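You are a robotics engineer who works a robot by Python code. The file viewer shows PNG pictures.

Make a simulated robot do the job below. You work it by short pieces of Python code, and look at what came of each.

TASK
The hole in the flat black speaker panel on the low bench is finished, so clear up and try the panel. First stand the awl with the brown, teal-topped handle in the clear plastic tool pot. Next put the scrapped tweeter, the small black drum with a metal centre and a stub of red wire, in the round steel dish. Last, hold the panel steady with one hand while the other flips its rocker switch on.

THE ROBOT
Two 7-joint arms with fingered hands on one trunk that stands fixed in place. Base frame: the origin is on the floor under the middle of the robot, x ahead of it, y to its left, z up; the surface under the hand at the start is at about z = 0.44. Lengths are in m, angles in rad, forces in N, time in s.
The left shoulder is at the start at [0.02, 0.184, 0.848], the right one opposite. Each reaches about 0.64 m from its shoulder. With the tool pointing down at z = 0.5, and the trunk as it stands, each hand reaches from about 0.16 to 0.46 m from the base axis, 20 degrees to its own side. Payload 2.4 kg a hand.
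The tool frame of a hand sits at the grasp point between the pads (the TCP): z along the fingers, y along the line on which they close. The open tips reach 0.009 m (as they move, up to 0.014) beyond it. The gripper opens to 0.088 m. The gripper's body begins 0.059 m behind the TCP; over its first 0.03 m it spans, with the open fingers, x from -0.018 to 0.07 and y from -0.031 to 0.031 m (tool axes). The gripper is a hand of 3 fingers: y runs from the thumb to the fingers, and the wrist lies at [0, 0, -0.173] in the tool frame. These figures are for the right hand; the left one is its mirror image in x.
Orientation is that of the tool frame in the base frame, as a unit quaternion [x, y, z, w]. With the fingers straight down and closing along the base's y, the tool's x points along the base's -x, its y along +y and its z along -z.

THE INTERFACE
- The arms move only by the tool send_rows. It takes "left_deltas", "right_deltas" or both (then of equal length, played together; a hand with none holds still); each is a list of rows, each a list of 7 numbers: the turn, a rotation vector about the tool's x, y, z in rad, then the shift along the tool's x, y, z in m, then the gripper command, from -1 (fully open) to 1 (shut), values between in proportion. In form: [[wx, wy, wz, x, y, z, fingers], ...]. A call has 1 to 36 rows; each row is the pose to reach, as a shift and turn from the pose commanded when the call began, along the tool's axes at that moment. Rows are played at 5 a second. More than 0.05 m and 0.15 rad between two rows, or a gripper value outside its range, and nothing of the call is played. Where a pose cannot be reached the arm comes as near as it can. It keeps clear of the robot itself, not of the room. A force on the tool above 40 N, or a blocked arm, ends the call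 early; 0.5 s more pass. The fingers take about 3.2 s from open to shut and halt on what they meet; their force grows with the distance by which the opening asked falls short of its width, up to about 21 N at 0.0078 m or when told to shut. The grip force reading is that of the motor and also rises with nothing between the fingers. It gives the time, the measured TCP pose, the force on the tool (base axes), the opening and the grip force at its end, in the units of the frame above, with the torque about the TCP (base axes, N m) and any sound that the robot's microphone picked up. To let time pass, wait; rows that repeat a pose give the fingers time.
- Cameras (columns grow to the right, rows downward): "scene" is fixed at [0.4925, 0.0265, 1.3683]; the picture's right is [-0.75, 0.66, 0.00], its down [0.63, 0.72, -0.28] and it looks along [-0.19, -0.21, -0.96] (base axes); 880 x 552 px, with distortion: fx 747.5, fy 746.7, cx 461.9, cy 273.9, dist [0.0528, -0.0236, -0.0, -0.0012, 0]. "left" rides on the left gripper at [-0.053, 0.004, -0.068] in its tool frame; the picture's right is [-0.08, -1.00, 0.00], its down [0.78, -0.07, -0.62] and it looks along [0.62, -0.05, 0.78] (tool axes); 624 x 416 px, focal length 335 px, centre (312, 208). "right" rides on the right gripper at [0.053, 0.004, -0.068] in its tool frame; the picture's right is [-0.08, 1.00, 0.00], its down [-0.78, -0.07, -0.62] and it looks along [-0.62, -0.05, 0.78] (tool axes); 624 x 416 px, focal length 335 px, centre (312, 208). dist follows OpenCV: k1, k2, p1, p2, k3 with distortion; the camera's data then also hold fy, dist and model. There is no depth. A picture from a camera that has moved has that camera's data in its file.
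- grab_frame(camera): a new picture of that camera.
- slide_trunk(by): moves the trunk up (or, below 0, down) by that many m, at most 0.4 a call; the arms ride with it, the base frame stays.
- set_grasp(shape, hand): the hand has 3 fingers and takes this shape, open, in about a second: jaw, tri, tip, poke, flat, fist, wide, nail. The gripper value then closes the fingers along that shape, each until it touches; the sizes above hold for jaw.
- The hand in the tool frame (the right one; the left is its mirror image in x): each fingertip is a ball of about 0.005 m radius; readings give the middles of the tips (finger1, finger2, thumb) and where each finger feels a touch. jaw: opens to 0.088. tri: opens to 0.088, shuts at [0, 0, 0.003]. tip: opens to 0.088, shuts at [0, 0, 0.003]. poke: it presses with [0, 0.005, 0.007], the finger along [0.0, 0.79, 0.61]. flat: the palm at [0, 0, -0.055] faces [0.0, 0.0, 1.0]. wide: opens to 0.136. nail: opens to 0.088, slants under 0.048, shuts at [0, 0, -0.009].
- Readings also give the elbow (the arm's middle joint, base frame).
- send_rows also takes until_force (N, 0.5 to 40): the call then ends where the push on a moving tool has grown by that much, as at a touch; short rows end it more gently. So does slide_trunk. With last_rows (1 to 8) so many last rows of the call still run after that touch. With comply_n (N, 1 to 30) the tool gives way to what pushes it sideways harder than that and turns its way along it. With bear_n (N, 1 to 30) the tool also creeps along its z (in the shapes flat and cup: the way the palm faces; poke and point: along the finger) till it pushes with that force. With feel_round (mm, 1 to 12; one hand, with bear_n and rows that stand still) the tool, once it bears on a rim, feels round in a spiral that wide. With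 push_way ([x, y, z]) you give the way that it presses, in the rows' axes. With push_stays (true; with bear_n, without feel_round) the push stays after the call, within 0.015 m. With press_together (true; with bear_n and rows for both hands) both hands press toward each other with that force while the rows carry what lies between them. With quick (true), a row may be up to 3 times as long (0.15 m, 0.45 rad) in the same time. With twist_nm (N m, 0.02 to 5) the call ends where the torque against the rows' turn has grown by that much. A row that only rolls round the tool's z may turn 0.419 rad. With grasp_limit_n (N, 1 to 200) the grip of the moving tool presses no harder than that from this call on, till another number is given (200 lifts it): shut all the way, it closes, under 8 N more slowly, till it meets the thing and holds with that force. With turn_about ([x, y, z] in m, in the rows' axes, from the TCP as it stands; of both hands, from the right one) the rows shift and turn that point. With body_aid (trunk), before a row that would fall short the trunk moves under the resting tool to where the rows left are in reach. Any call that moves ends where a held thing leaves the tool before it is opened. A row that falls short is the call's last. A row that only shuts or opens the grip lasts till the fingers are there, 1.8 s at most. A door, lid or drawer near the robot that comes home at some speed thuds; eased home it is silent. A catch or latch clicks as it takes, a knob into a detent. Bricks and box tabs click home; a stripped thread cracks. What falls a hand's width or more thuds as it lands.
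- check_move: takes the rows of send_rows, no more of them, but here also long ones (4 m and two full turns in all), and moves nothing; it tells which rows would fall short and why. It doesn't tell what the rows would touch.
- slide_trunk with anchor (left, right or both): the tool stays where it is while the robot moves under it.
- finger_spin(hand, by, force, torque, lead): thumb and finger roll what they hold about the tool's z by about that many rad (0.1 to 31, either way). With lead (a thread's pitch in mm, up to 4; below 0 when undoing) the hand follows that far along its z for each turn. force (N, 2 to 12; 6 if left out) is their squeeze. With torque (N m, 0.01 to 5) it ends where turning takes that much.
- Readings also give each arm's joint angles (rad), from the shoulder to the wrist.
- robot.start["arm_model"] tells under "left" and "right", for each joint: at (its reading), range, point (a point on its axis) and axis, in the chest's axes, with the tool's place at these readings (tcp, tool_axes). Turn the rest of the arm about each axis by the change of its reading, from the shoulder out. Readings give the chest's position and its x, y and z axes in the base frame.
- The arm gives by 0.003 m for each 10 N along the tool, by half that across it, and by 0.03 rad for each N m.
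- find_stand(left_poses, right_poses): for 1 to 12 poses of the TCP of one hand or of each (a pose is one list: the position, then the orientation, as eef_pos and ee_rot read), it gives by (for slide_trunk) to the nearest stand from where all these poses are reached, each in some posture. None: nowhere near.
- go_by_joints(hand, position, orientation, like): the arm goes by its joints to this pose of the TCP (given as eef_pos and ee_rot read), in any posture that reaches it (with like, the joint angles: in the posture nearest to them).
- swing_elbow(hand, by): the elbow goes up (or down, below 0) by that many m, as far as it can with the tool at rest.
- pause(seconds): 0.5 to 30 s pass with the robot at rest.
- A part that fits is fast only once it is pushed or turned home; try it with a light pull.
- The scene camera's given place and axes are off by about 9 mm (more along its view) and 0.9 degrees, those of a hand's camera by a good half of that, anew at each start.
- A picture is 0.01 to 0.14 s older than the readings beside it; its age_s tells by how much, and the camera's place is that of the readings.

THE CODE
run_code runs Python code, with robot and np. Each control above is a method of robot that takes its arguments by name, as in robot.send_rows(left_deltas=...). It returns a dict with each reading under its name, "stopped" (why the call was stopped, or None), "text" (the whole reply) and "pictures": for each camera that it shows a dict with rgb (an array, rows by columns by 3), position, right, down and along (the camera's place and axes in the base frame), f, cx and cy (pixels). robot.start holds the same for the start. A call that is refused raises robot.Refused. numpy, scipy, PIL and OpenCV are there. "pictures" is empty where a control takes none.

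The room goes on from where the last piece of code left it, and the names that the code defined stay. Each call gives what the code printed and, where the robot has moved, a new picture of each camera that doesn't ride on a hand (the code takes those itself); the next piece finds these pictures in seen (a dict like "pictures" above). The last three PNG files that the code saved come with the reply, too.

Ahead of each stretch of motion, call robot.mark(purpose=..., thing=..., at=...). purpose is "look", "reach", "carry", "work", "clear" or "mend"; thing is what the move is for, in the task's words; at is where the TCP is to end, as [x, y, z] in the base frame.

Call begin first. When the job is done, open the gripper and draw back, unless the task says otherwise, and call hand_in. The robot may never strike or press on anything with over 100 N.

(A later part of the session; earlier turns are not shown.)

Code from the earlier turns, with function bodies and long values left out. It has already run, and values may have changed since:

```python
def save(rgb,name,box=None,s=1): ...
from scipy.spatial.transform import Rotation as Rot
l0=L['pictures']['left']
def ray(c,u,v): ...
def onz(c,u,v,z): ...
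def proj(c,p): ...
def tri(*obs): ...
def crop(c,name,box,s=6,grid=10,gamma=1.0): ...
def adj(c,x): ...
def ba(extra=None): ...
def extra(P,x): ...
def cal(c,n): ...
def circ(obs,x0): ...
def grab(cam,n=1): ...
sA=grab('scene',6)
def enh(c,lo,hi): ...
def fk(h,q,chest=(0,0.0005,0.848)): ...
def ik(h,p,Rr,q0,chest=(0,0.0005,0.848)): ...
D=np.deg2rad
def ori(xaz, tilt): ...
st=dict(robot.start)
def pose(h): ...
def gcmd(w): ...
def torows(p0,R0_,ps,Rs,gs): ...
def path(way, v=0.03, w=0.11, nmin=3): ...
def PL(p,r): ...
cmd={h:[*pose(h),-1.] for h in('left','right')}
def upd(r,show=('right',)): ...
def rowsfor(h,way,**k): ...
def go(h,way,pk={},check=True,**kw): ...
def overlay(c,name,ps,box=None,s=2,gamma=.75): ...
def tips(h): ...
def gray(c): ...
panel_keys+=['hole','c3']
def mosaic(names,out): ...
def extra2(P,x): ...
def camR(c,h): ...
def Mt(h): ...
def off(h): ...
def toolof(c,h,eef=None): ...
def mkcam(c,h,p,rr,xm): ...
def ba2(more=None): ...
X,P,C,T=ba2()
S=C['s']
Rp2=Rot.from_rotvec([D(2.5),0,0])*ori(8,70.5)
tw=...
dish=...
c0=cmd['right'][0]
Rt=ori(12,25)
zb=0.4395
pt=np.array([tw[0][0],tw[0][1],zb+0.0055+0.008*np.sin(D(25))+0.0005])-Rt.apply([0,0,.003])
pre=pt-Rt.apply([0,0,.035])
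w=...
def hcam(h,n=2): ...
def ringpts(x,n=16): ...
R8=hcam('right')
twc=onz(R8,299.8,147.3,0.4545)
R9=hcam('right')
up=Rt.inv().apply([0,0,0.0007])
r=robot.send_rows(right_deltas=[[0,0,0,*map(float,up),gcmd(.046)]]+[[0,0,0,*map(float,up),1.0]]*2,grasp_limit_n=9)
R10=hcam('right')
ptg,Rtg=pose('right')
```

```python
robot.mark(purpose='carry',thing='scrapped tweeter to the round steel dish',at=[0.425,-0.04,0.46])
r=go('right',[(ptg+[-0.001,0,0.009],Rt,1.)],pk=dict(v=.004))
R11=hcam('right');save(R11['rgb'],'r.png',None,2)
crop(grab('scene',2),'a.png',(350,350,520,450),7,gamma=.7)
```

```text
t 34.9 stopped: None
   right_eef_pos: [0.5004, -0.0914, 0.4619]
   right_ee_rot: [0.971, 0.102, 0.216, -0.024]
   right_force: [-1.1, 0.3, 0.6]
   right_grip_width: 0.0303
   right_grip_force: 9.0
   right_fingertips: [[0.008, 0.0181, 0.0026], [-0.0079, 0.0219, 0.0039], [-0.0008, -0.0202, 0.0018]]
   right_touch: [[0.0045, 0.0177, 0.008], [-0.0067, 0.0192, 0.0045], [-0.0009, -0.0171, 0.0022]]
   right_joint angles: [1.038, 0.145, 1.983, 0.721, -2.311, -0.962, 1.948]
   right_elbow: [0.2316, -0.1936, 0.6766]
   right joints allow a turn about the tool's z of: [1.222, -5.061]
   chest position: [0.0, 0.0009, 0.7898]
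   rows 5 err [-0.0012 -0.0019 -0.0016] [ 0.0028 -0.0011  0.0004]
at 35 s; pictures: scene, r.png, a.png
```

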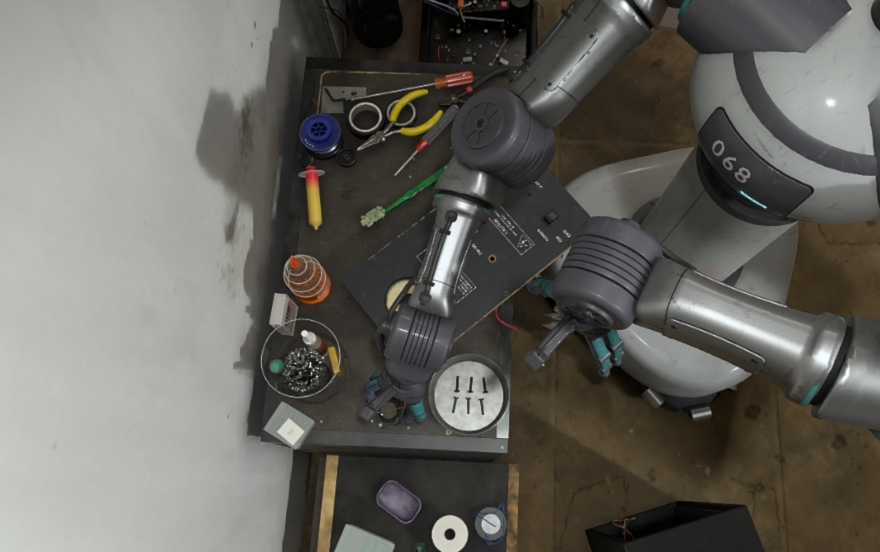

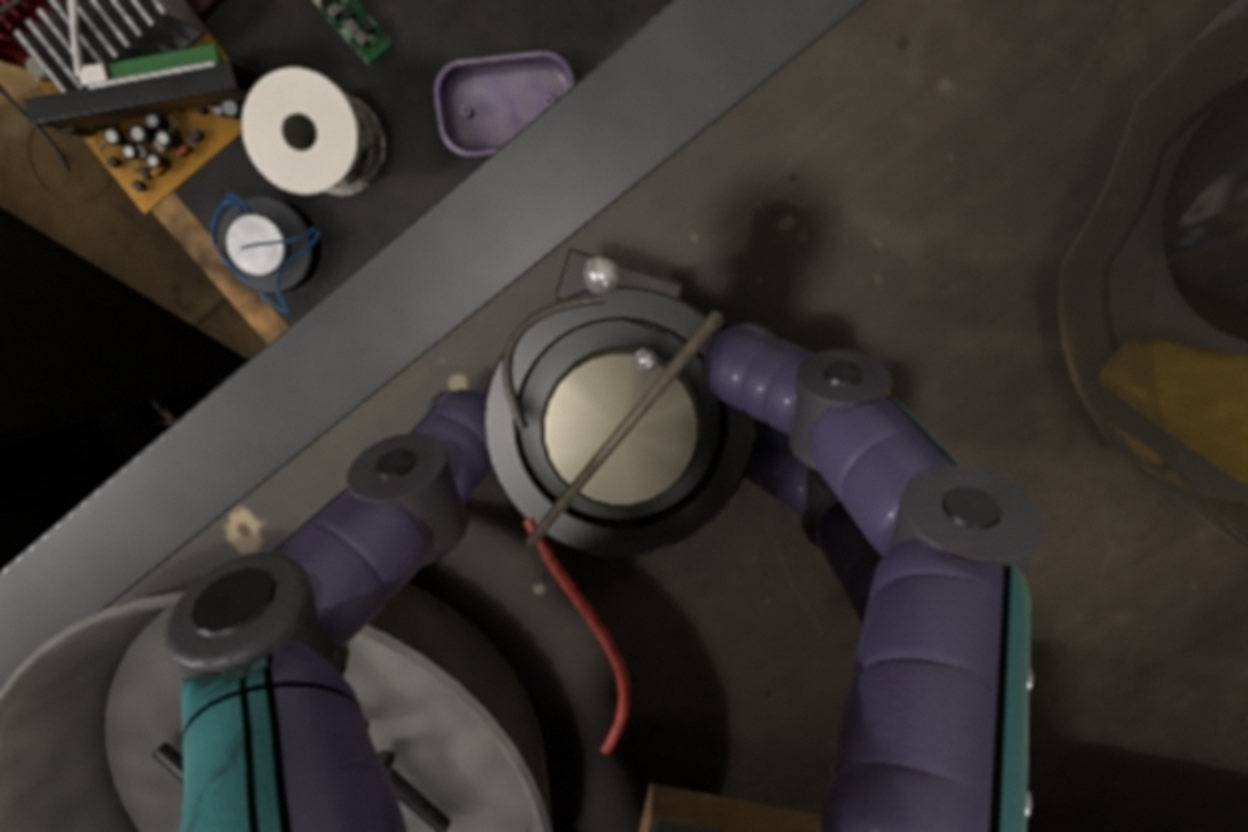

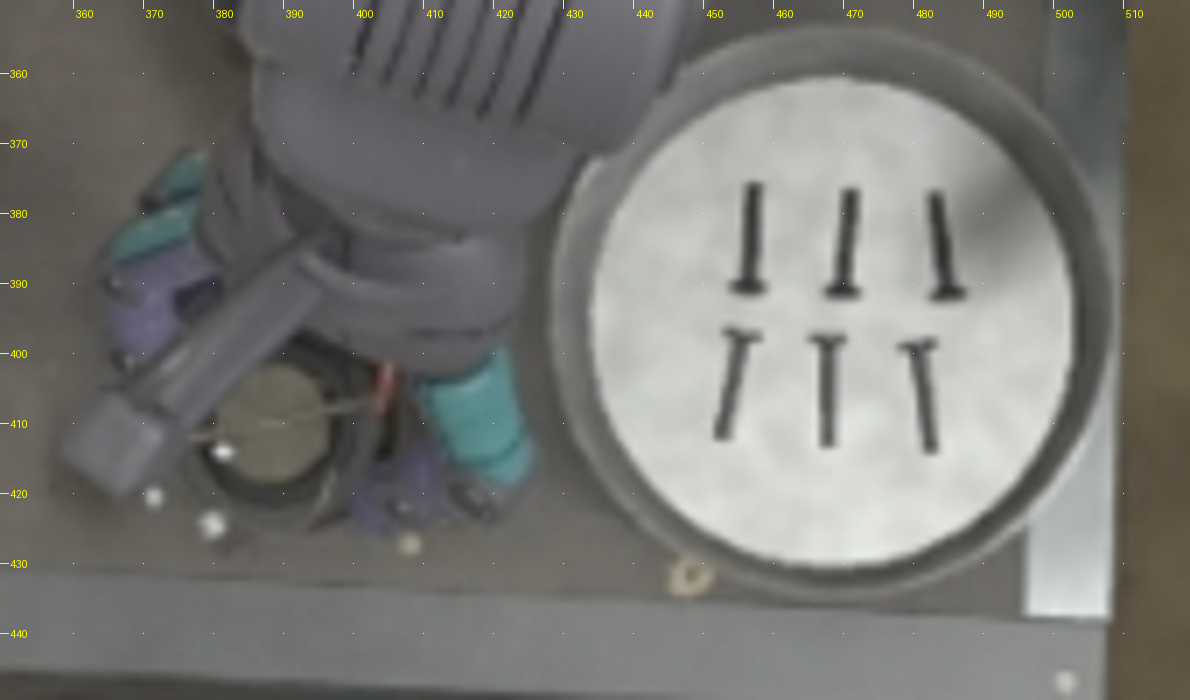

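```python
p_,r_=pose('right')
o,dd=ray(R11,310,210);tw_tool=r_.inv().apply(o+dd*np.linalg.norm(twc-R9['position'])*137/134-toolof(R11,'right')[0]*0-p_);print(tw_tool)
Rd=ori(16,31)
tgt=np.array([0.4226,-0.0470,0.4415+0.0062+0.015])
pd_=tgt-Rd.apply(tw_tool);print(pd_)
c0=cmd['right'][0]
w=[(c0+[-0.004,0.001,0.019],Rt,1.),(np.array([0.465,-0.07,0.495]),ori(14,28),1.),(pd_+[0.006,-0.003,0.024],Rd,1.),(pd_+[0,0,0.011],Rd,1.)]
robot.mark(purpose='carry',thing='scrapped tweeter to the round steel dish',at=[float(a) for a in pd_])
r=go('right',w,pk=dict(v=.011))
R12=hcam('right');overlay(R12,'r.png',[*tips('right')]+ringpts(dish[0],30)+[P['scr%d'%i] for i in range(12)])
```

```text
[0.0018 0.0009 0.0004]
[ 0.4207 -0.0466  0.4621]
t 37.9 stopped: None
   right_eef_pos: [0.4195, -0.049, 0.4732]
   right_ee_rot: [0.956, 0.132, 0.26, -0.039]
   right_force: [0.0, -0.4, -0.8]
   right_grip_width: 0.03
   right_grip_force: 8.8
   right_fingertips: [[0.008, 0.0181, 0.0026], [-0.0079, 0.0219, 0.0039], [-0.0008, -0.0202, 0.0018]]
   right_touch: [[0.0054, 0.0179, 0.0077], [-0.0069, 0.0201, 0.0041], [-0.0013, -0.0175, 0.0022]]
   right_joint angles: [0.874, 0.38, 1.881, 1.496, -2.59, -1.152, 2.409]
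   right_elbow: [0.2019, -0.2522, 0.6472]
   right joints allow a turn about the tool's z of: [0.873, -5.411]
   chest position: [0.0001, 0.0002, 0.7874]
   rows 13 err [-0.0012 -0.0024  0.0001] [ 0.0032  0.0104 -0.0032]
at 38 s; pictures: scene, r.png
```

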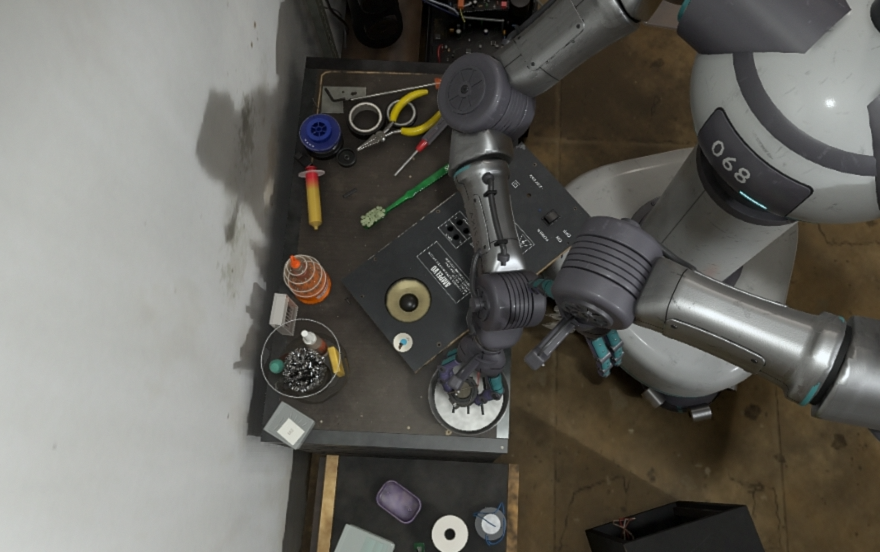

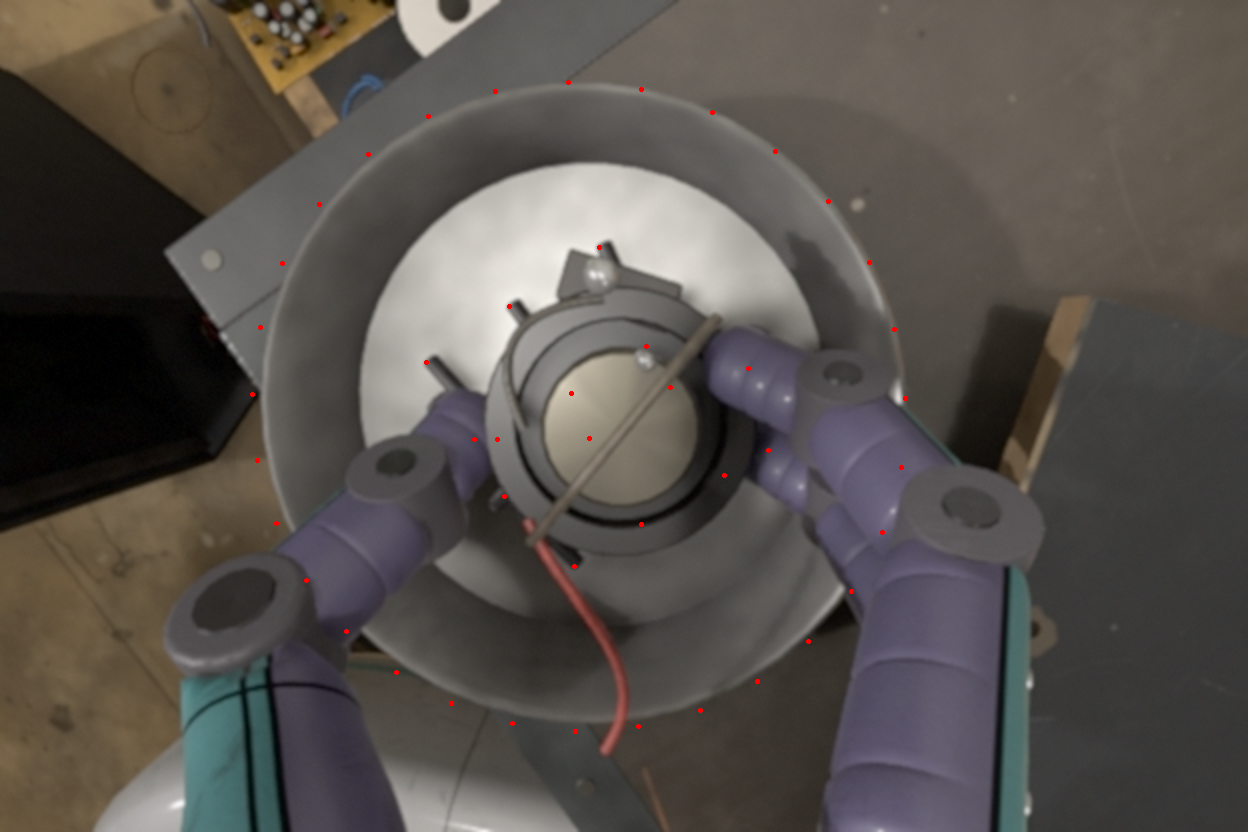

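```python
c0=cmd['right'][0]
r=go('right',[(c0+[0.0027,0.0015,-0.006],Rd,1.),(c0+[0.0027,0.0015,-0.018],Rd,1.)],pk=dict(v=.0017),until_force=1.5)
R13=hcam('right');overlay(R13,'r.png',[*tips('right')]+ringpts(dish[0],30)+[P['scr%d'%i] for i in range(12)])
```

```text
t 40.0 stopped: stopped in row 8 (right hand): the force on the tool changed by as much as was asked; the commanded pose now lies on the row's line, as far along as the tool got
   right_eef_pos: [0.4229, -0.0468, 0.4649]
   right_ee_rot: [0.956, 0.133, 0.26, -0.038]
   right_force: [-0.4, -0.1, 1.2]
   right_grip_width: 0.03
   right_grip_force: 8.9
   right_fingertips: [[0.008, 0.0181, 0.0026], [-0.0077, 0.0211, 0.0027], [-0.0005, -0.0215, 0.0022]]
   right_touch: [[0.0045, 0.0177, 0.0086], [-0.0082, 0.018, 0.004], [-0.0012, -0.0162, 0.0024]]
   right_joint angles: [0.871, 0.361, 1.871, 1.449, -2.597, -1.121, 2.403]
   right_elbow: [0.2013, -0.2447, 0.6447]
   right joints allow a turn about the tool's z of: [0.873, -5.236]
   chest position: [0.0001, 0.0002, 0.7874]
   stopped in row 8 (right hand): the force on the tool changed by as much as was asked; the commanded pose now lies on the row's line, as far along as the tool got
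at 40 s; pictures: scene, r.png
```

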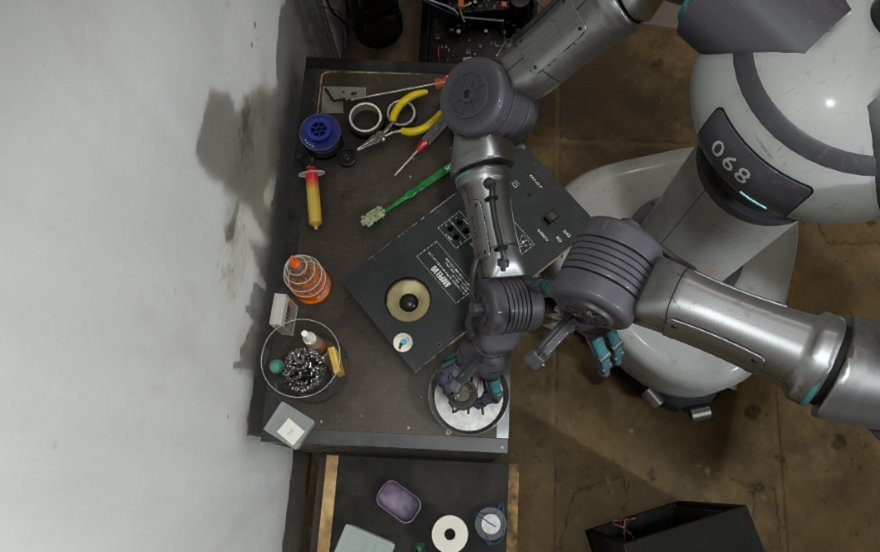

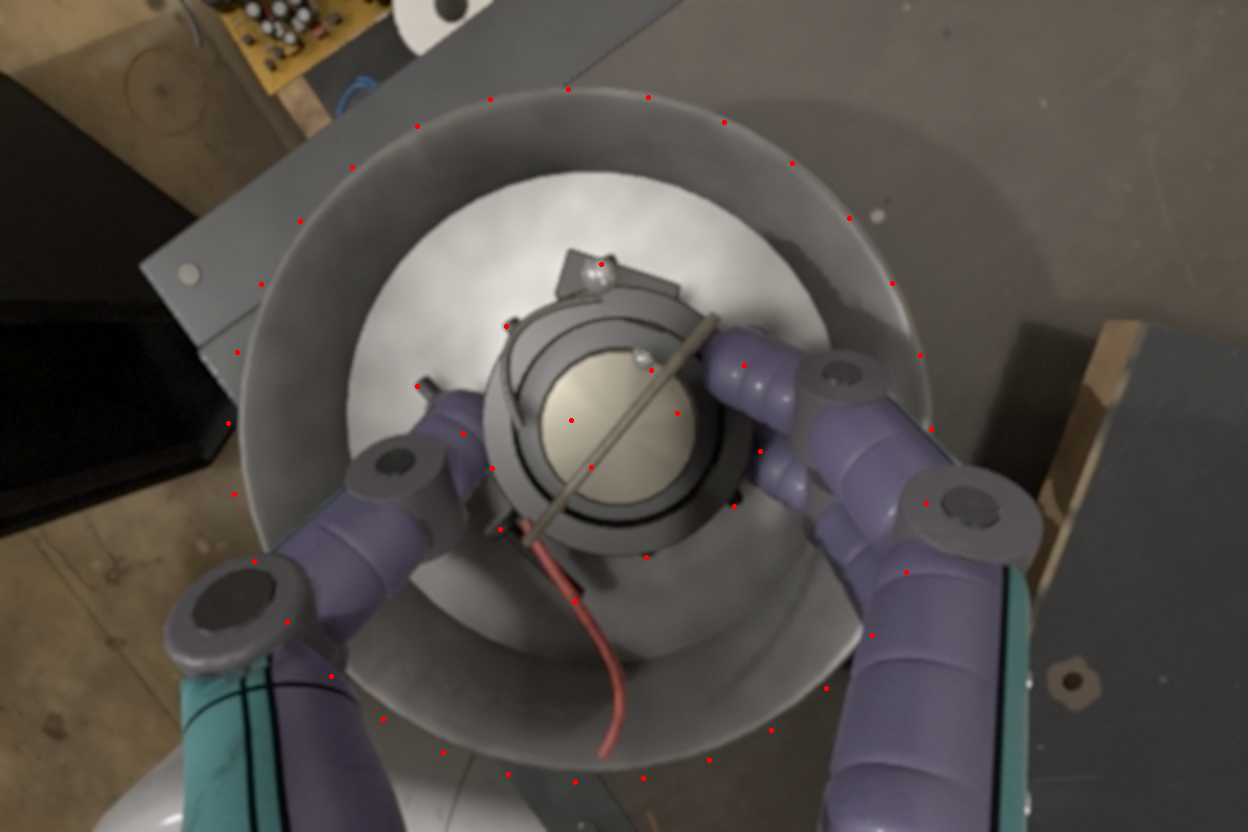

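```python
robot.mark(purpose='clear',thing='scrapped tweeter in the round steel dish',at=[float(a) for a in cmd['right'][0]+[-0.008,-0.002,0.035]])
r=robot.send_rows(right_deltas=[[0,0,0,0,0,0,gcmd(.045)]]*2);upd(r);cmd['right']=[*pose('right'),gcmd(.045)]
R14=hcam('right');save(R14['rgb'],'r.png',None,2)
crop(enh(sA,20,130),'a.png',(525,195,575,240),20,grid=5)
crop(enh(l0,20,150),'l.png',(392,135,437,172),24,grid=5)
```

```text
t 41.6 stopped: None
   right_eef_pos: [0.4229, -0.0468, 0.4645]
   right_ee_rot: [0.955, 0.133, 0.26, -0.039]
   right_force: [-0.7, 1.3, 0.7]
   right_mean force: [-0.11, -0.12, 0.71]
   right_grip_width: 0.0448
   right_grip_force: 0.0
   right_fingertips: [[0.0084, 0.0279, 0.0031], [-0.008, 0.0274, 0.0041], [-0.0003, -0.0278, 0.0035]]
   right_joint angles: [0.869, 0.361, 1.871, 1.447, -2.597, -1.119, 2.403]
   right_elbow: [0.2013, -0.2447, 0.6447]
   right joints allow a turn about the tool's z of: [0.873, -5.236]
   chest position: [0.0001, 0.0002, 0.7874]
at 42 s; pictures: scene, r.png, a.png, l.png
```

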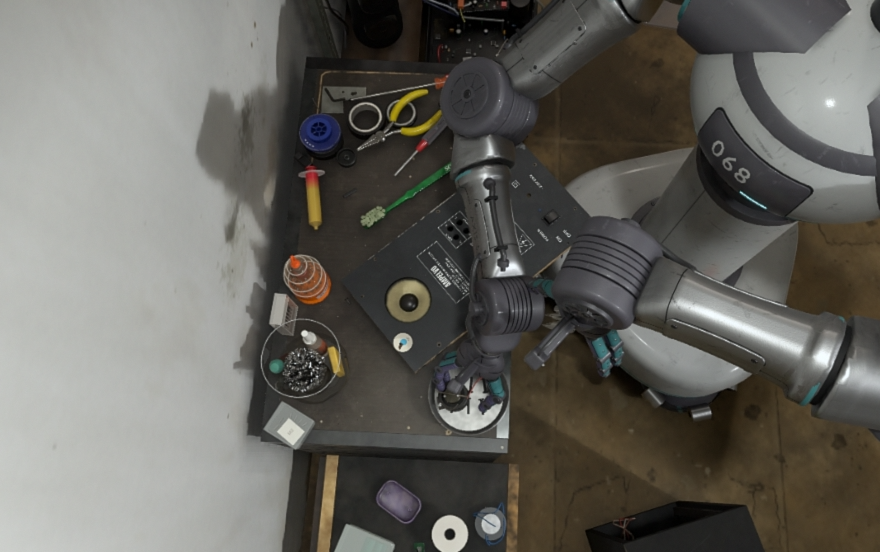

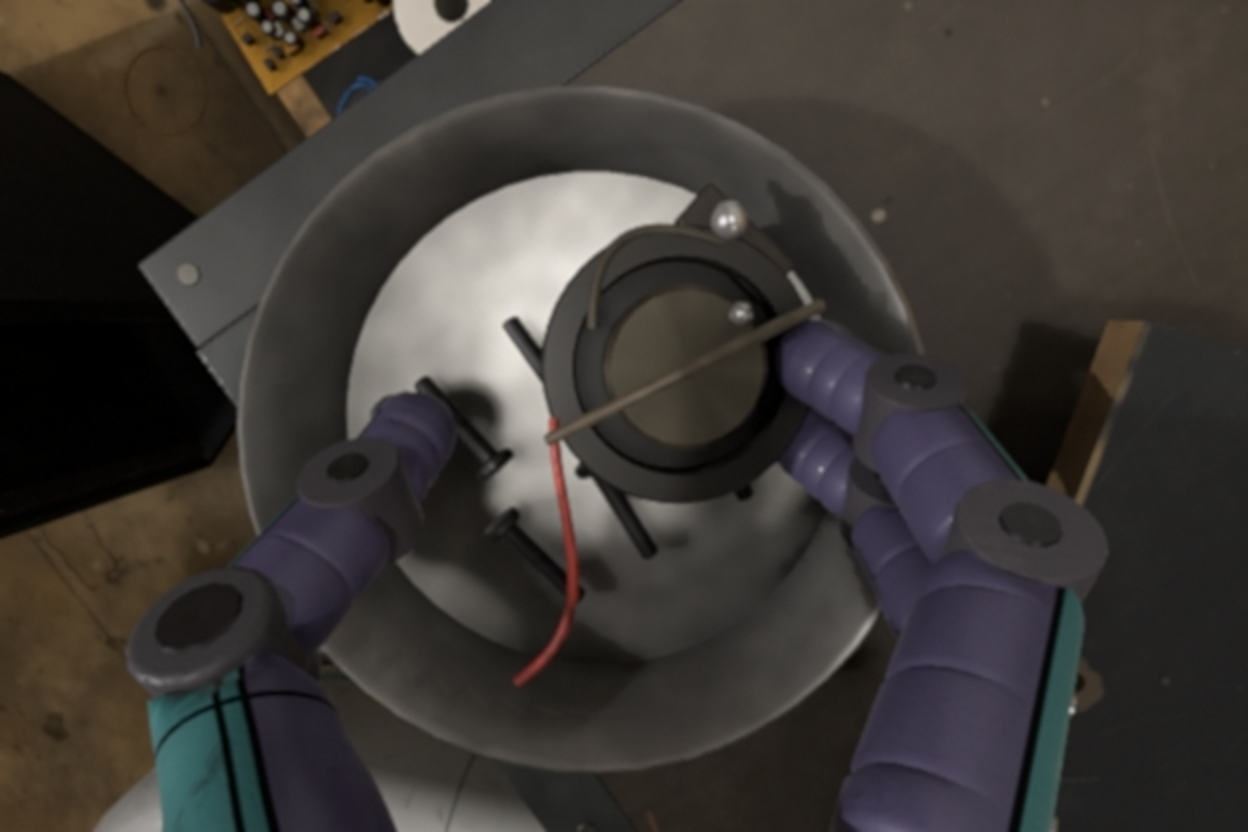

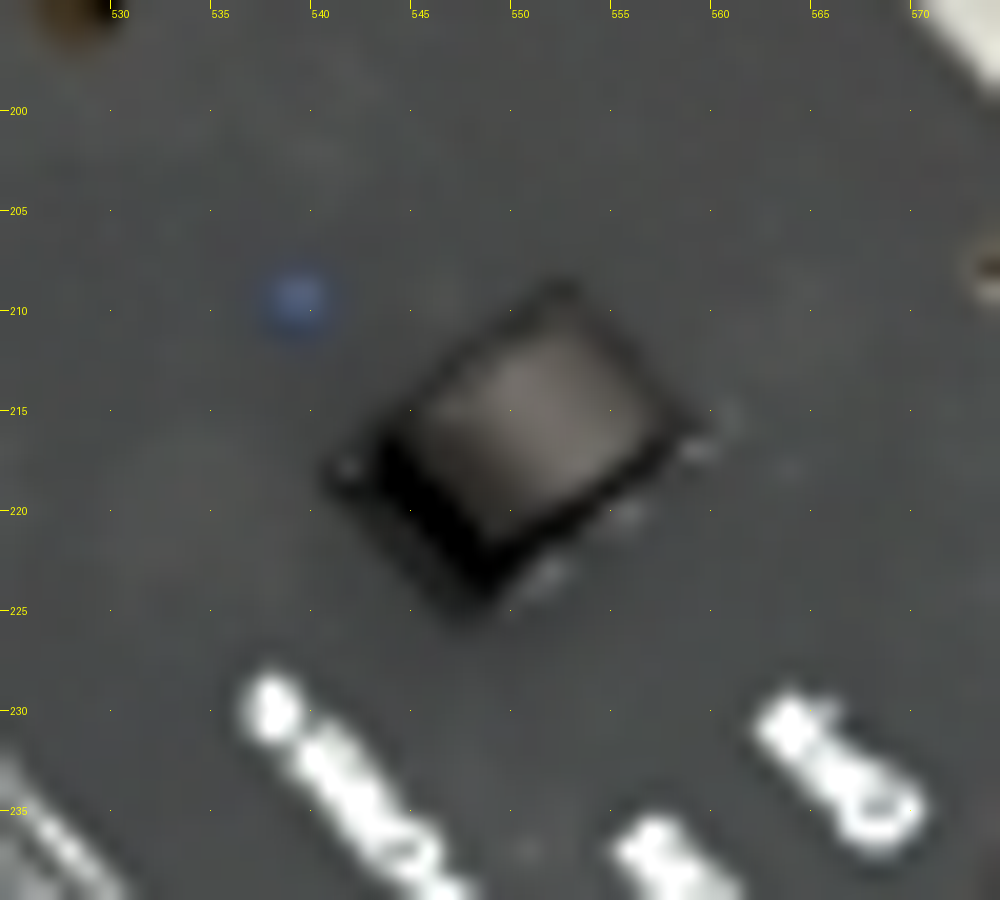

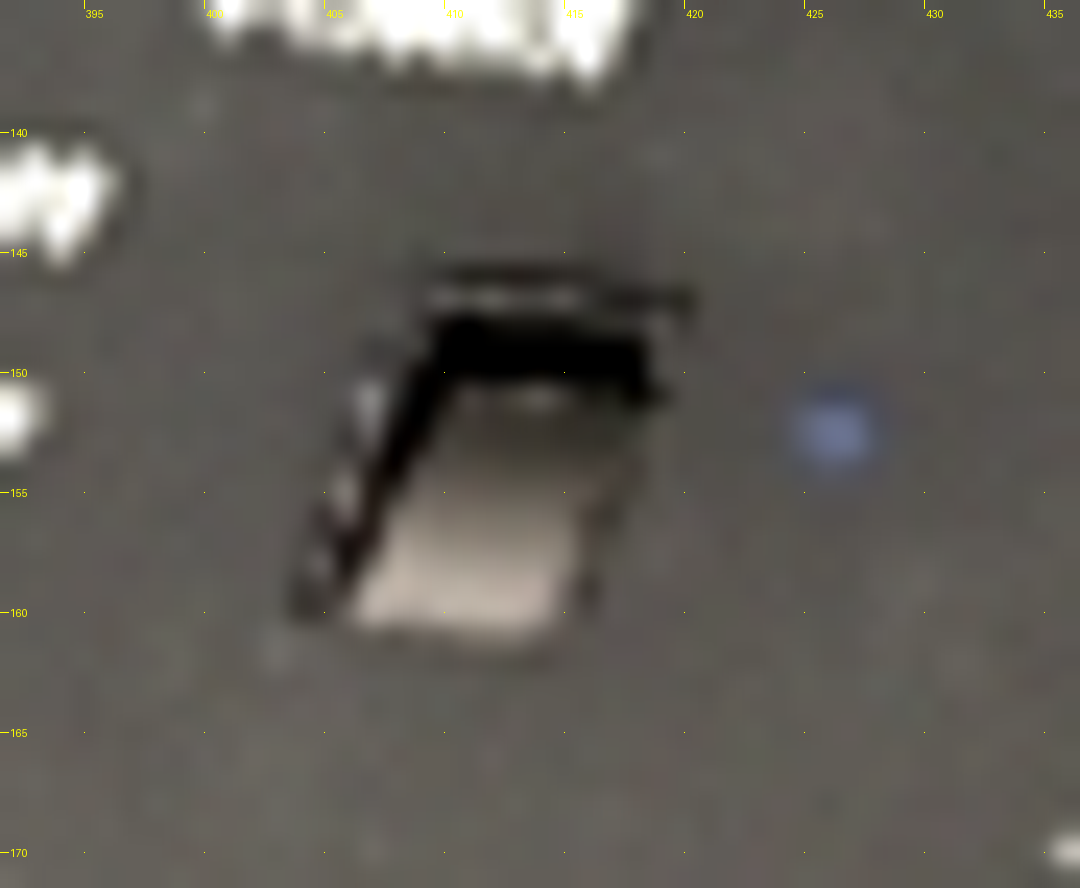

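```python
print('rocker high end',tri((S,549.5,221.8),(C['l0'],410,150.5),(C['r1'],100,35.3)),tri((S,544.7,216),(C['l0'],418.3,151.3),(C['r1'],90,58)))
print('bezel',[onz(C['r1'],u,v,.477) for u,v in((119.5,28.5),(105,57.5),(28,14))])
c0=cmd['right'][0];Rh=ori(35,0);ph=np.array([0.333,-0.182,0.4845]);g=gcmd(.045)
w=[(c0-Rd.apply([0,0,.03]),Rd,g),(np.array([0.378,-0.105,0.512]),ori(23,22),g),(ph+[0.004,0.007,0.02],ori(34,2),g),(ph+[0,0,0.004],Rh,g)]
robot.mark(purpose='reach',thing='speaker panel, to hold it steady',at=[float(a) for a in ph])
r=go('right',w,pk=dict(v=.015,w=.08))
R15=hcam('right');save(R15['rgb'],'r.png',None,2)
crop(grab('scene',2),'a.png',(250,300,520,450),5,gamma=.7)
```

```text
rocker high end (array([ 0.1953, -0.1328,  0.4814]), [0.0003938010250533394, 0.0004529790197193352, 0.00014483854943463982]) (array([ 0.1948, -0.1429,  0.4812]), [0.0004738436564200935, 0.0003648930947764524, 0.00020362532367463161])
bezel [array([ 0.199 , -0.1307,  0.477 ]), array([ 0.1982, -0.1438,  0.477 ]), array([ 0.1782, -0.1427,  0.477 ])]
t 45.0 stopped: None
   right_eef_pos: [0.3315, -0.1819, 0.4895]
   right_ee_rot: [0.954, 0.299, 0.004, 0.0]
   right_force: [0.5, -0.6, 0.1]
   right_grip_width: 0.0448
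   right_grip_force: 0.1
   right_fingertips: [[0.0084, 0.0279, 0.0031], [-0.008, 0.0274, 0.0041], [-0.0003, -0.0278, 0.0035]]
   right_joint angles: [0.967, 0.805, 1.868, 1.754, -2.004, -1.489, 1.868]
   right_elbow: [0.1755, -0.3398, 0.6898]
   right joints allow a turn about the tool's z of: [1.222, -4.887]
   chest position: [-0.0008, 0.0001, 0.7885]
   rows 15 err [-0.0015  0.0001  0.001 ] [ 0.0024 -0.0076 -0.0034]
at 45 s; pictures: scene, r.png, a.png
```

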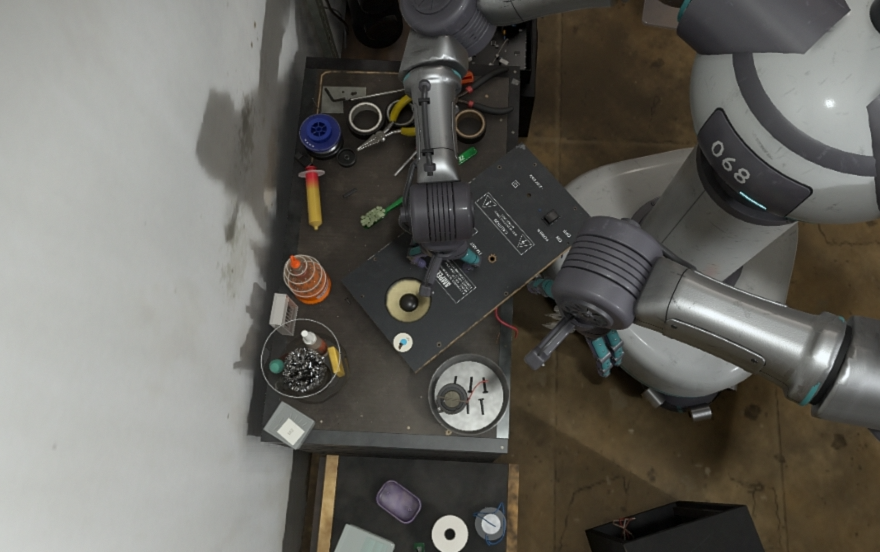

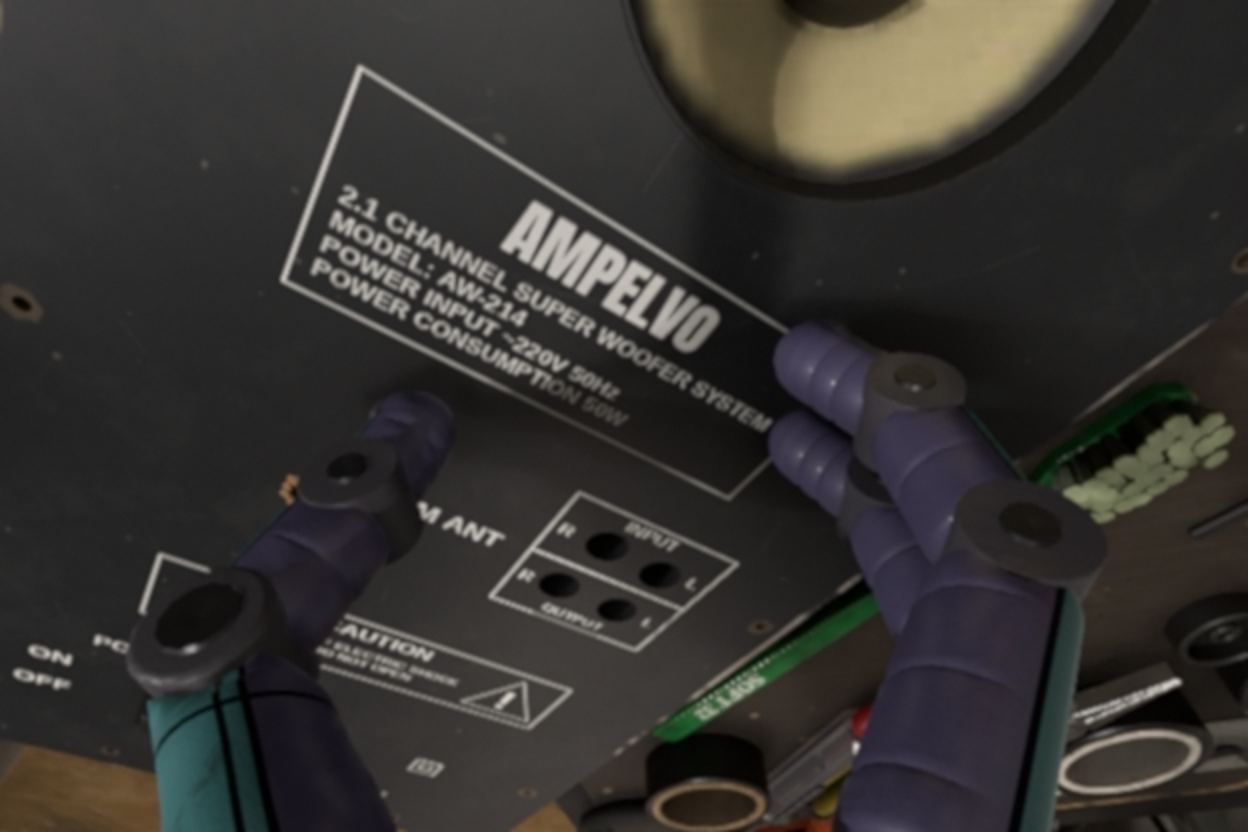

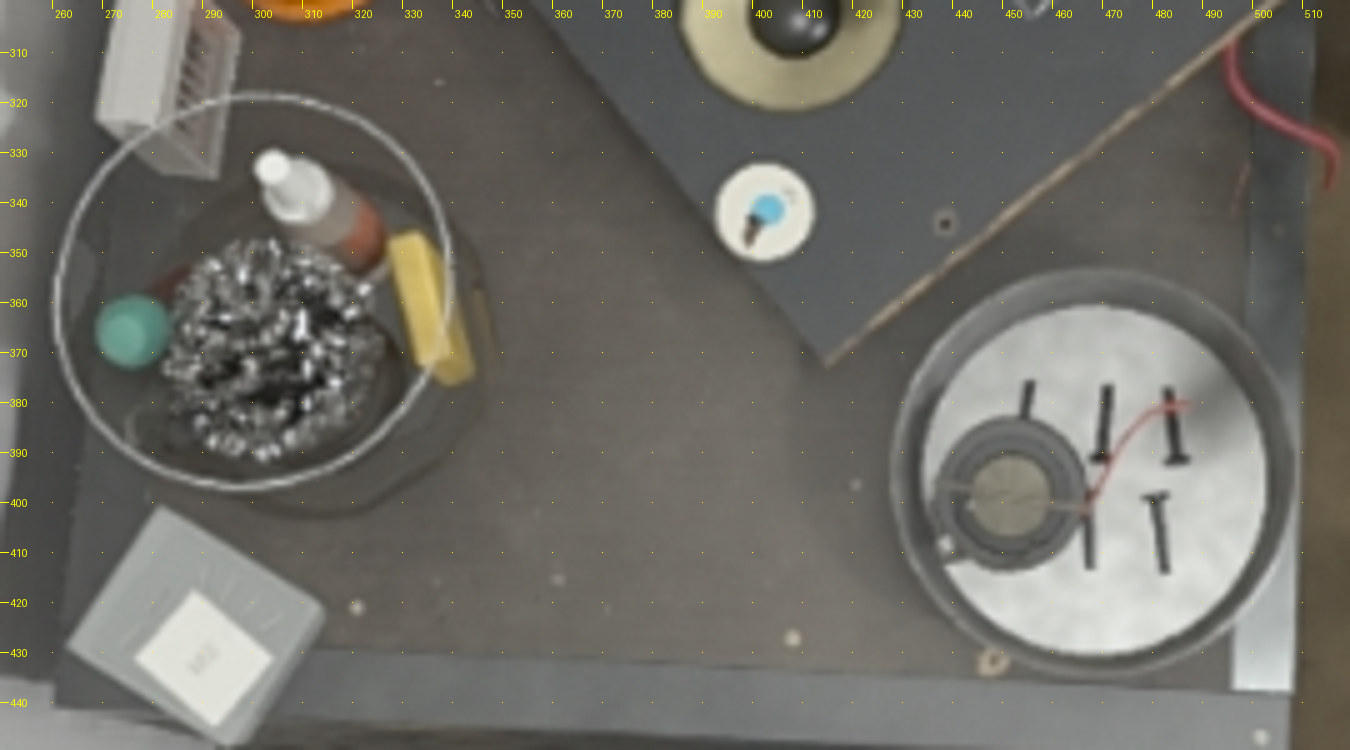

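```python
robot.mark(purpose='work',thing='hold the speaker panel steady',at=[float(a) for a in ph])
r=robot.send_rows(right_deltas=[[0,0,0,0,0,0.0015,g]]+[[0,0,0,0,0,0.003,g]]*5,bear_n=8,push_stays=True);upd(r)
s_=grab('scene',2)
save(np.clip(np.abs(s_['rgb']-sA['rgb'])*4,0,255),'b.png',(240,40,640,470),2)
def lori(lean,yaw=0):
    return Rot.from_rotvec([0,0,D(yaw)])*Rot.from_rotvec([-D(lean),0,0])*Rot.from_quat([0,1,0,0])
cmd['left']=[*pose('left'),-1.]
sw=np.array([0.1932,-0.1378,0.4806])
for lean,yaw in ((0,0),(20,0),(30,0),(30,20),(30,-20)):
    Rl=lori(lean,yaw);pl=sw+[0,0,0.0055]-Rl.apply([0,0.002,0.004])
    print(lean,yaw,'wrist',pl-Rl.apply([0,0,.173]),'finger',Rl.apply([0,.79,.61]),robot.check_move(left_deltas=rowsfor('left',[(pl+[0.005,0.01,0.06],Rl,-1.),(pl,Rl,-1.)]))['text'])
```

```text
t 46.4 stopped: None
   right_eef_pos: [0.3322, -0.1821, 0.4846]
   right_ee_rot: [0.955, 0.298, 0.006, 0.002]
   right_force: [-1.8, -1.4, 7.0]
   right_mean force: [-1.76, -1.19, 8.76]
   right_still pressing with: 8
   right_grip_width: 0.0446
   right_grip_force: 0.0
   right_fingertips: [[0.0084, 0.0266, 0.0035], [-0.0084, 0.0272, 0.0033], [0.0002, -0.029, 0.0032]]
   right_touch: [[0.0057, 0.0286, 0.0093], [-0.0085, 0.0284, 0.0085], [-0.0026, -0.0322, 0.0092]]
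   right_joint angles: [0.963, 0.799, 1.855, 1.74, -2.016, -1.471, 1.866]
   right_elbow: [0.1741, -0.3383, 0.6899]
   right joints allow a turn about the tool's z of: [1.222, -4.887]
   chest position: [-0.0011, 0.0002, 0.7885]
0 0 wrist [ 0.1932 -0.1398  0.6631] finger [ 0.    0.79 -0.61] every row is in reach
left fingertips at the last pose, as now bent (base frame): [[0.2, -0.091, 0.487], [0.184, -0.091, 0.487], [0.192, -0.19, 0.487]]
20 0 wrist [ 0.1932 -0.0791  0.6531] finger [ 0.      0.5337 -0.8434] every row is in reach
left fingertips at the last pose, as now bent (base frame): [[0.2, -0.093, 0.471], [0.184, -0.093, 0.471], [0.192, -0.186, 0.505]]
30 0 wrist [ 0.1932 -0.051   0.6404] finger [ 0.      0.3792 -0.9233] every row is in reach
left fingertips at the last pose, as now bent (base frame): [[0.2, -0.097, 0.464], [0.184, -0.097, 0.464], [0.192, -0.182, 0.513]]
30 20 wrist [ 0.1635 -0.0563  0.6404] finger [-0.1297  0.3563 -0.9233] every row is in reach
left fingertips at the last pose, as now bent (base frame): [[0.186, -0.096, 0.464], [0.171, -0.102, 0.464], [0.207, -0.18, 0.513]]
30 -20 wrist [ 0.2229 -0.0563  0.6404] finger [ 0.1297  0.3563 -0.9233] every row is in reach
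left fingertips at the last pose, as now bent (base frame): [[0.214, -0.102, 0.464], [0.199, -0.096, 0.464], [0.177, -0.18, 0.513]]
at 46 s; pictures: scene, b.png
```

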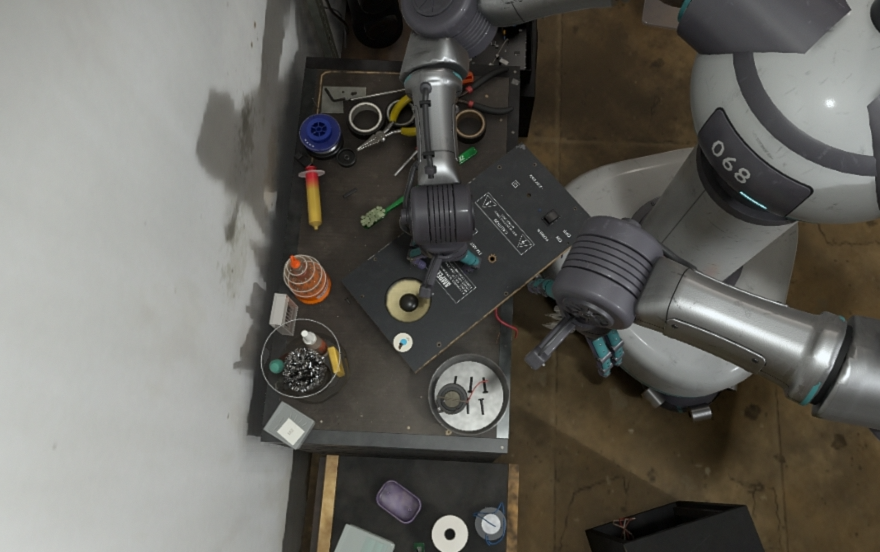

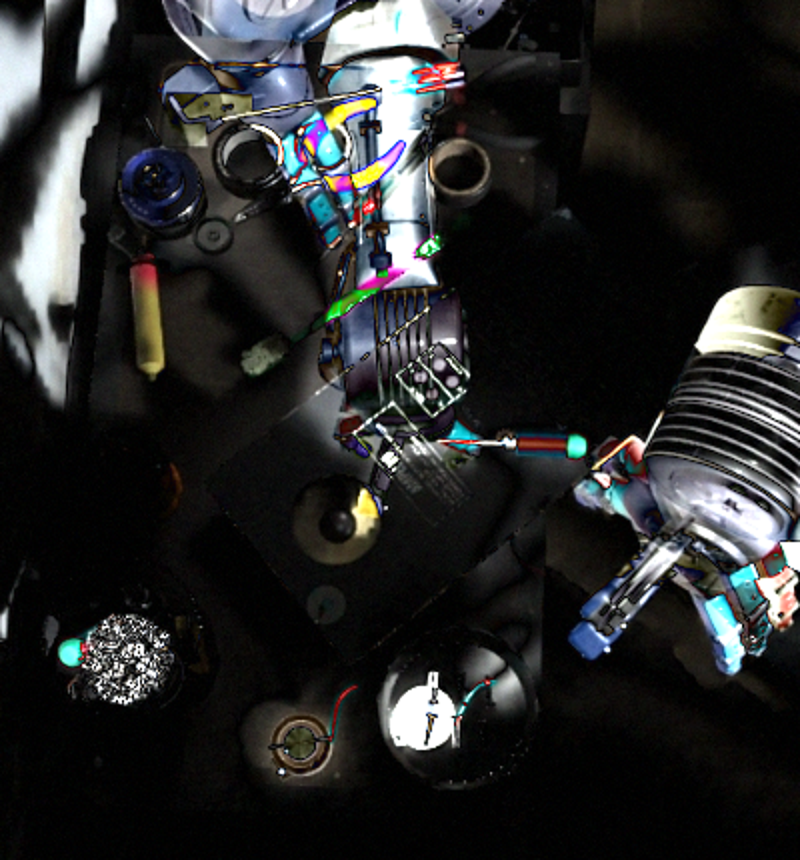

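```python
robot.mark(purpose='reach',thing='rocker switch of the panel',at=[0.193,-0.138,0.492])
r=robot.set_grasp(shape='poke',hand='left');upd(r,('left','right'))
L1=hcam('left');overlay(L1,'l.png',[*tips('left'),sw]+[P[k] for k in panel_keys])
```

```text
t 48.0 stopped: None
   left_eef_pos: [0.3265, -0.0045, 0.7093]
   left_ee_rot: [0.0, 1.0, 0.0, 0.0]
   left_force: [0.1, 0.0, -0.5]
   left_grip_width: 0.0
   left_grip_force: 0.0
   left_fingertips: [[-0.0083, 0.0094, -0.0124], [0.0086, 0.0084, -0.0123], [0.0003, 0.0177, -0.007]]
   left_joint angles: [2.131, 0.141, 1.227, 1.508, 2.15, 1.389, -0.358]
   left_elbow: [0.2281, 0.1933, 0.906]
   right_eef_pos: [0.3322, -0.182, 0.4848]
   right_ee_rot: [0.955, 0.298, 0.006, 0.003]
   right_force: [-2.2, -0.5, 7.7]
   right_still pressing with: 8
   right_grip_width: 0.0446
   right_grip_force: 0.0
   right_fingertips: [[0.008, 0.0274, 0.0031], [-0.0088, 0.0278, 0.0028], [0.0002, -0.029, 0.0032]]
   right_touch: [[0.0066, 0.0288, 0.0087], [-0.0091, 0.0288, 0.0097], -]
   right_joint angles: [0.963, 0.799, 1.854, 1.74, -2.018, -1.471, 1.868]
   right_elbow: [0.1741, -0.3383, 0.6899]
   chest position: [-0.0011, 0.0003, 0.7885]
at 48 s; pictures: scene, l.png
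```

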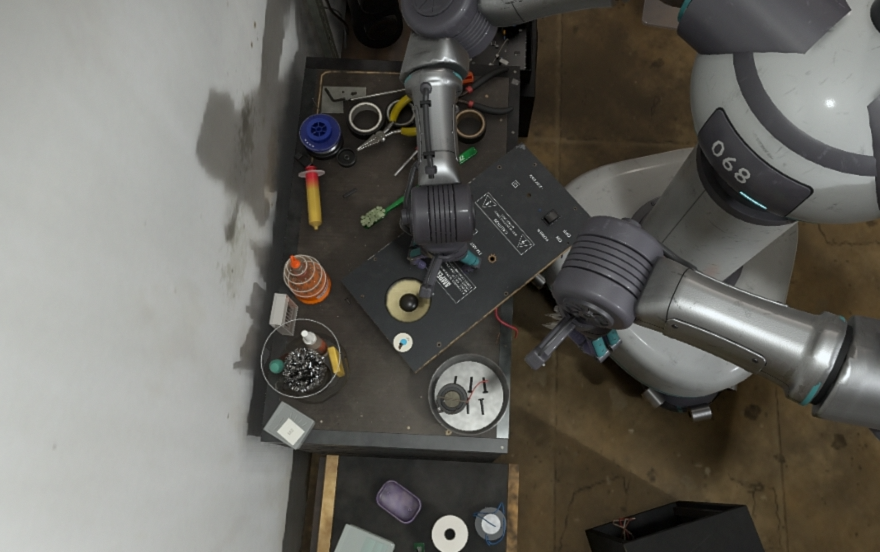

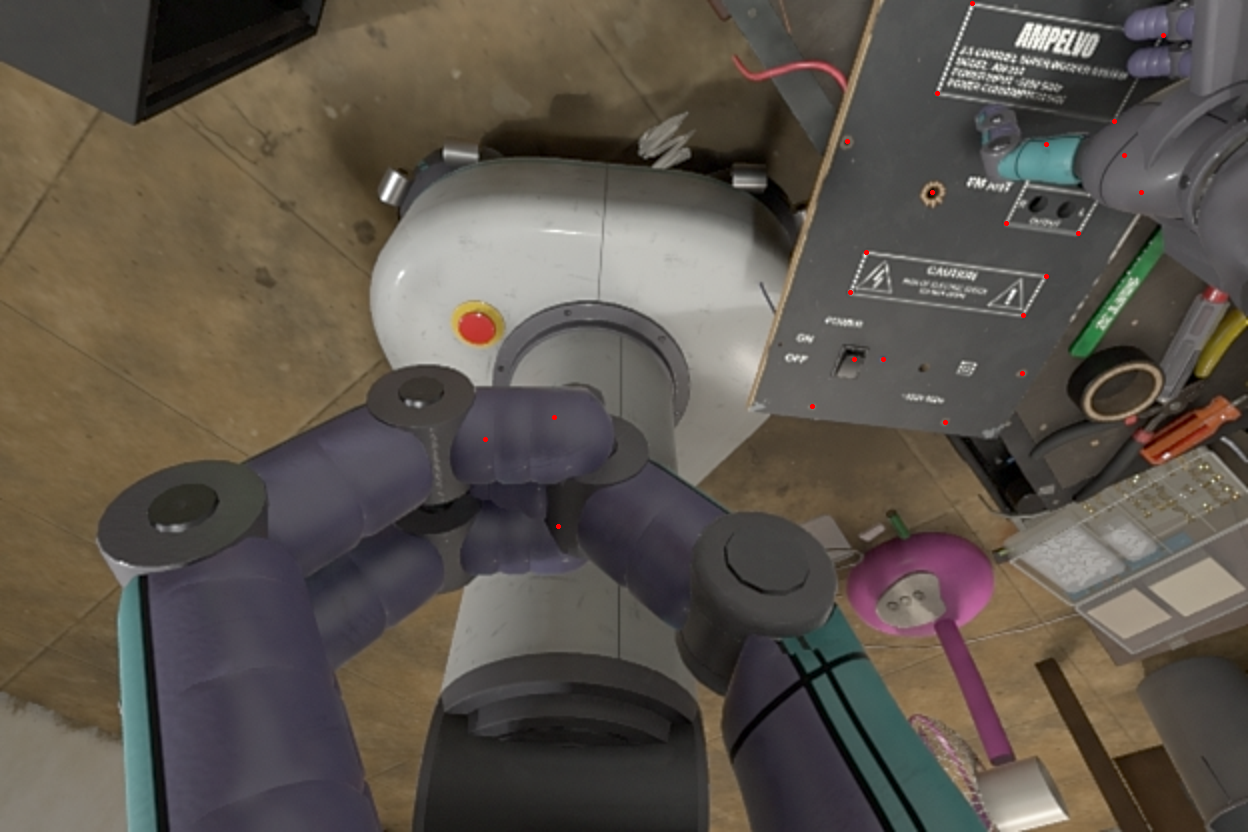

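```python
print(r['text'])
print(robot.check_move(left_deltas=[[0,0,0,0,0,0,-1.]])['text'])
print(robot.check_move(left_deltas=[[0,0,0,0,0,0,1.]])['text'])
L2=hcam('left',3);print(np.abs(L2['rgb']-L1['rgb']).max())
crop(enh(L2,0,140),'l.png',(160,150,440,350),5)
```

```text
time_s: 48.0
left_eef_pos: [0.3265, -0.0045, 0.7093]
left_ee_rot: [0.0, 1.0, 0.0, 0.0]
left_force: [0.1, 0.0, -0.5]
left_torque: [0.01, 0.0, 0.01]
left_grip_width: 0.0
left_grip_force: 0.0
left_shape: poke
left_fingertips: [[-0.0083, 0.0094, -0.0124], [0.0086, 0.0084, -0.0123], [0.0003, 0.0177, -0.007]]
left_joint angles: [2.131, 0.141, 1.227, 1.508, 2.15, 1.389, -0.358]
left_elbow: [0.2281, 0.1933, 0.906]
right_eef_pos: [0.3322, -0.182, 0.4848]
right_ee_rot: [0.955, 0.298, 0.006, 0.003]
right_force: [-2.2, -0.5, 7.7]
right_still pressing with: 8
right_torque: [-0.24, -0.06, -0.06]
right_grip_width: 0.0446
right_grip_force: 0.0
right_shape: jaw
right_fingertips: [[0.008, 0.0274, 0.0031], [-0.0088, 0.0278, 0.0028], [0.0002, -0.029, 0.0032]]
right_touch: [[0.0066, 0.0288, 0.0087], [-0.0091, 0.0288, 0.0097], -]
right_joint angles: [0.963, 0.799, 1.854, 1.74, -2.018, -1.471, 1.868]
right_elbow: [0.1741, -0.3383, 0.6899]
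trunk travel left (down, up): [-0.002, 0.828]
chest position: [-0.0011, 0.0003, 0.7885]
chest axes: [[1.0, 0.0, 0.0002], [0.0, 1.0, -0.0001], [-0.0002, 0.0001, 1.0]]
every row is in reach
left fingertips at the last pose, as now bent (base frame): [[0.334, 0.004, 0.721], [0.318, 0.004, 0.721], [0.326, 0.013, 0.716]]
every row is in reach
left fingertips at the last pose, as now bent (base frame): [[0.334, 0.004, 0.721], [0.318, 0.004, 0.721], [0.326, 0.013, 0.716]]
7.833333333333343
at 48 s; pictures: scene, l.png
```

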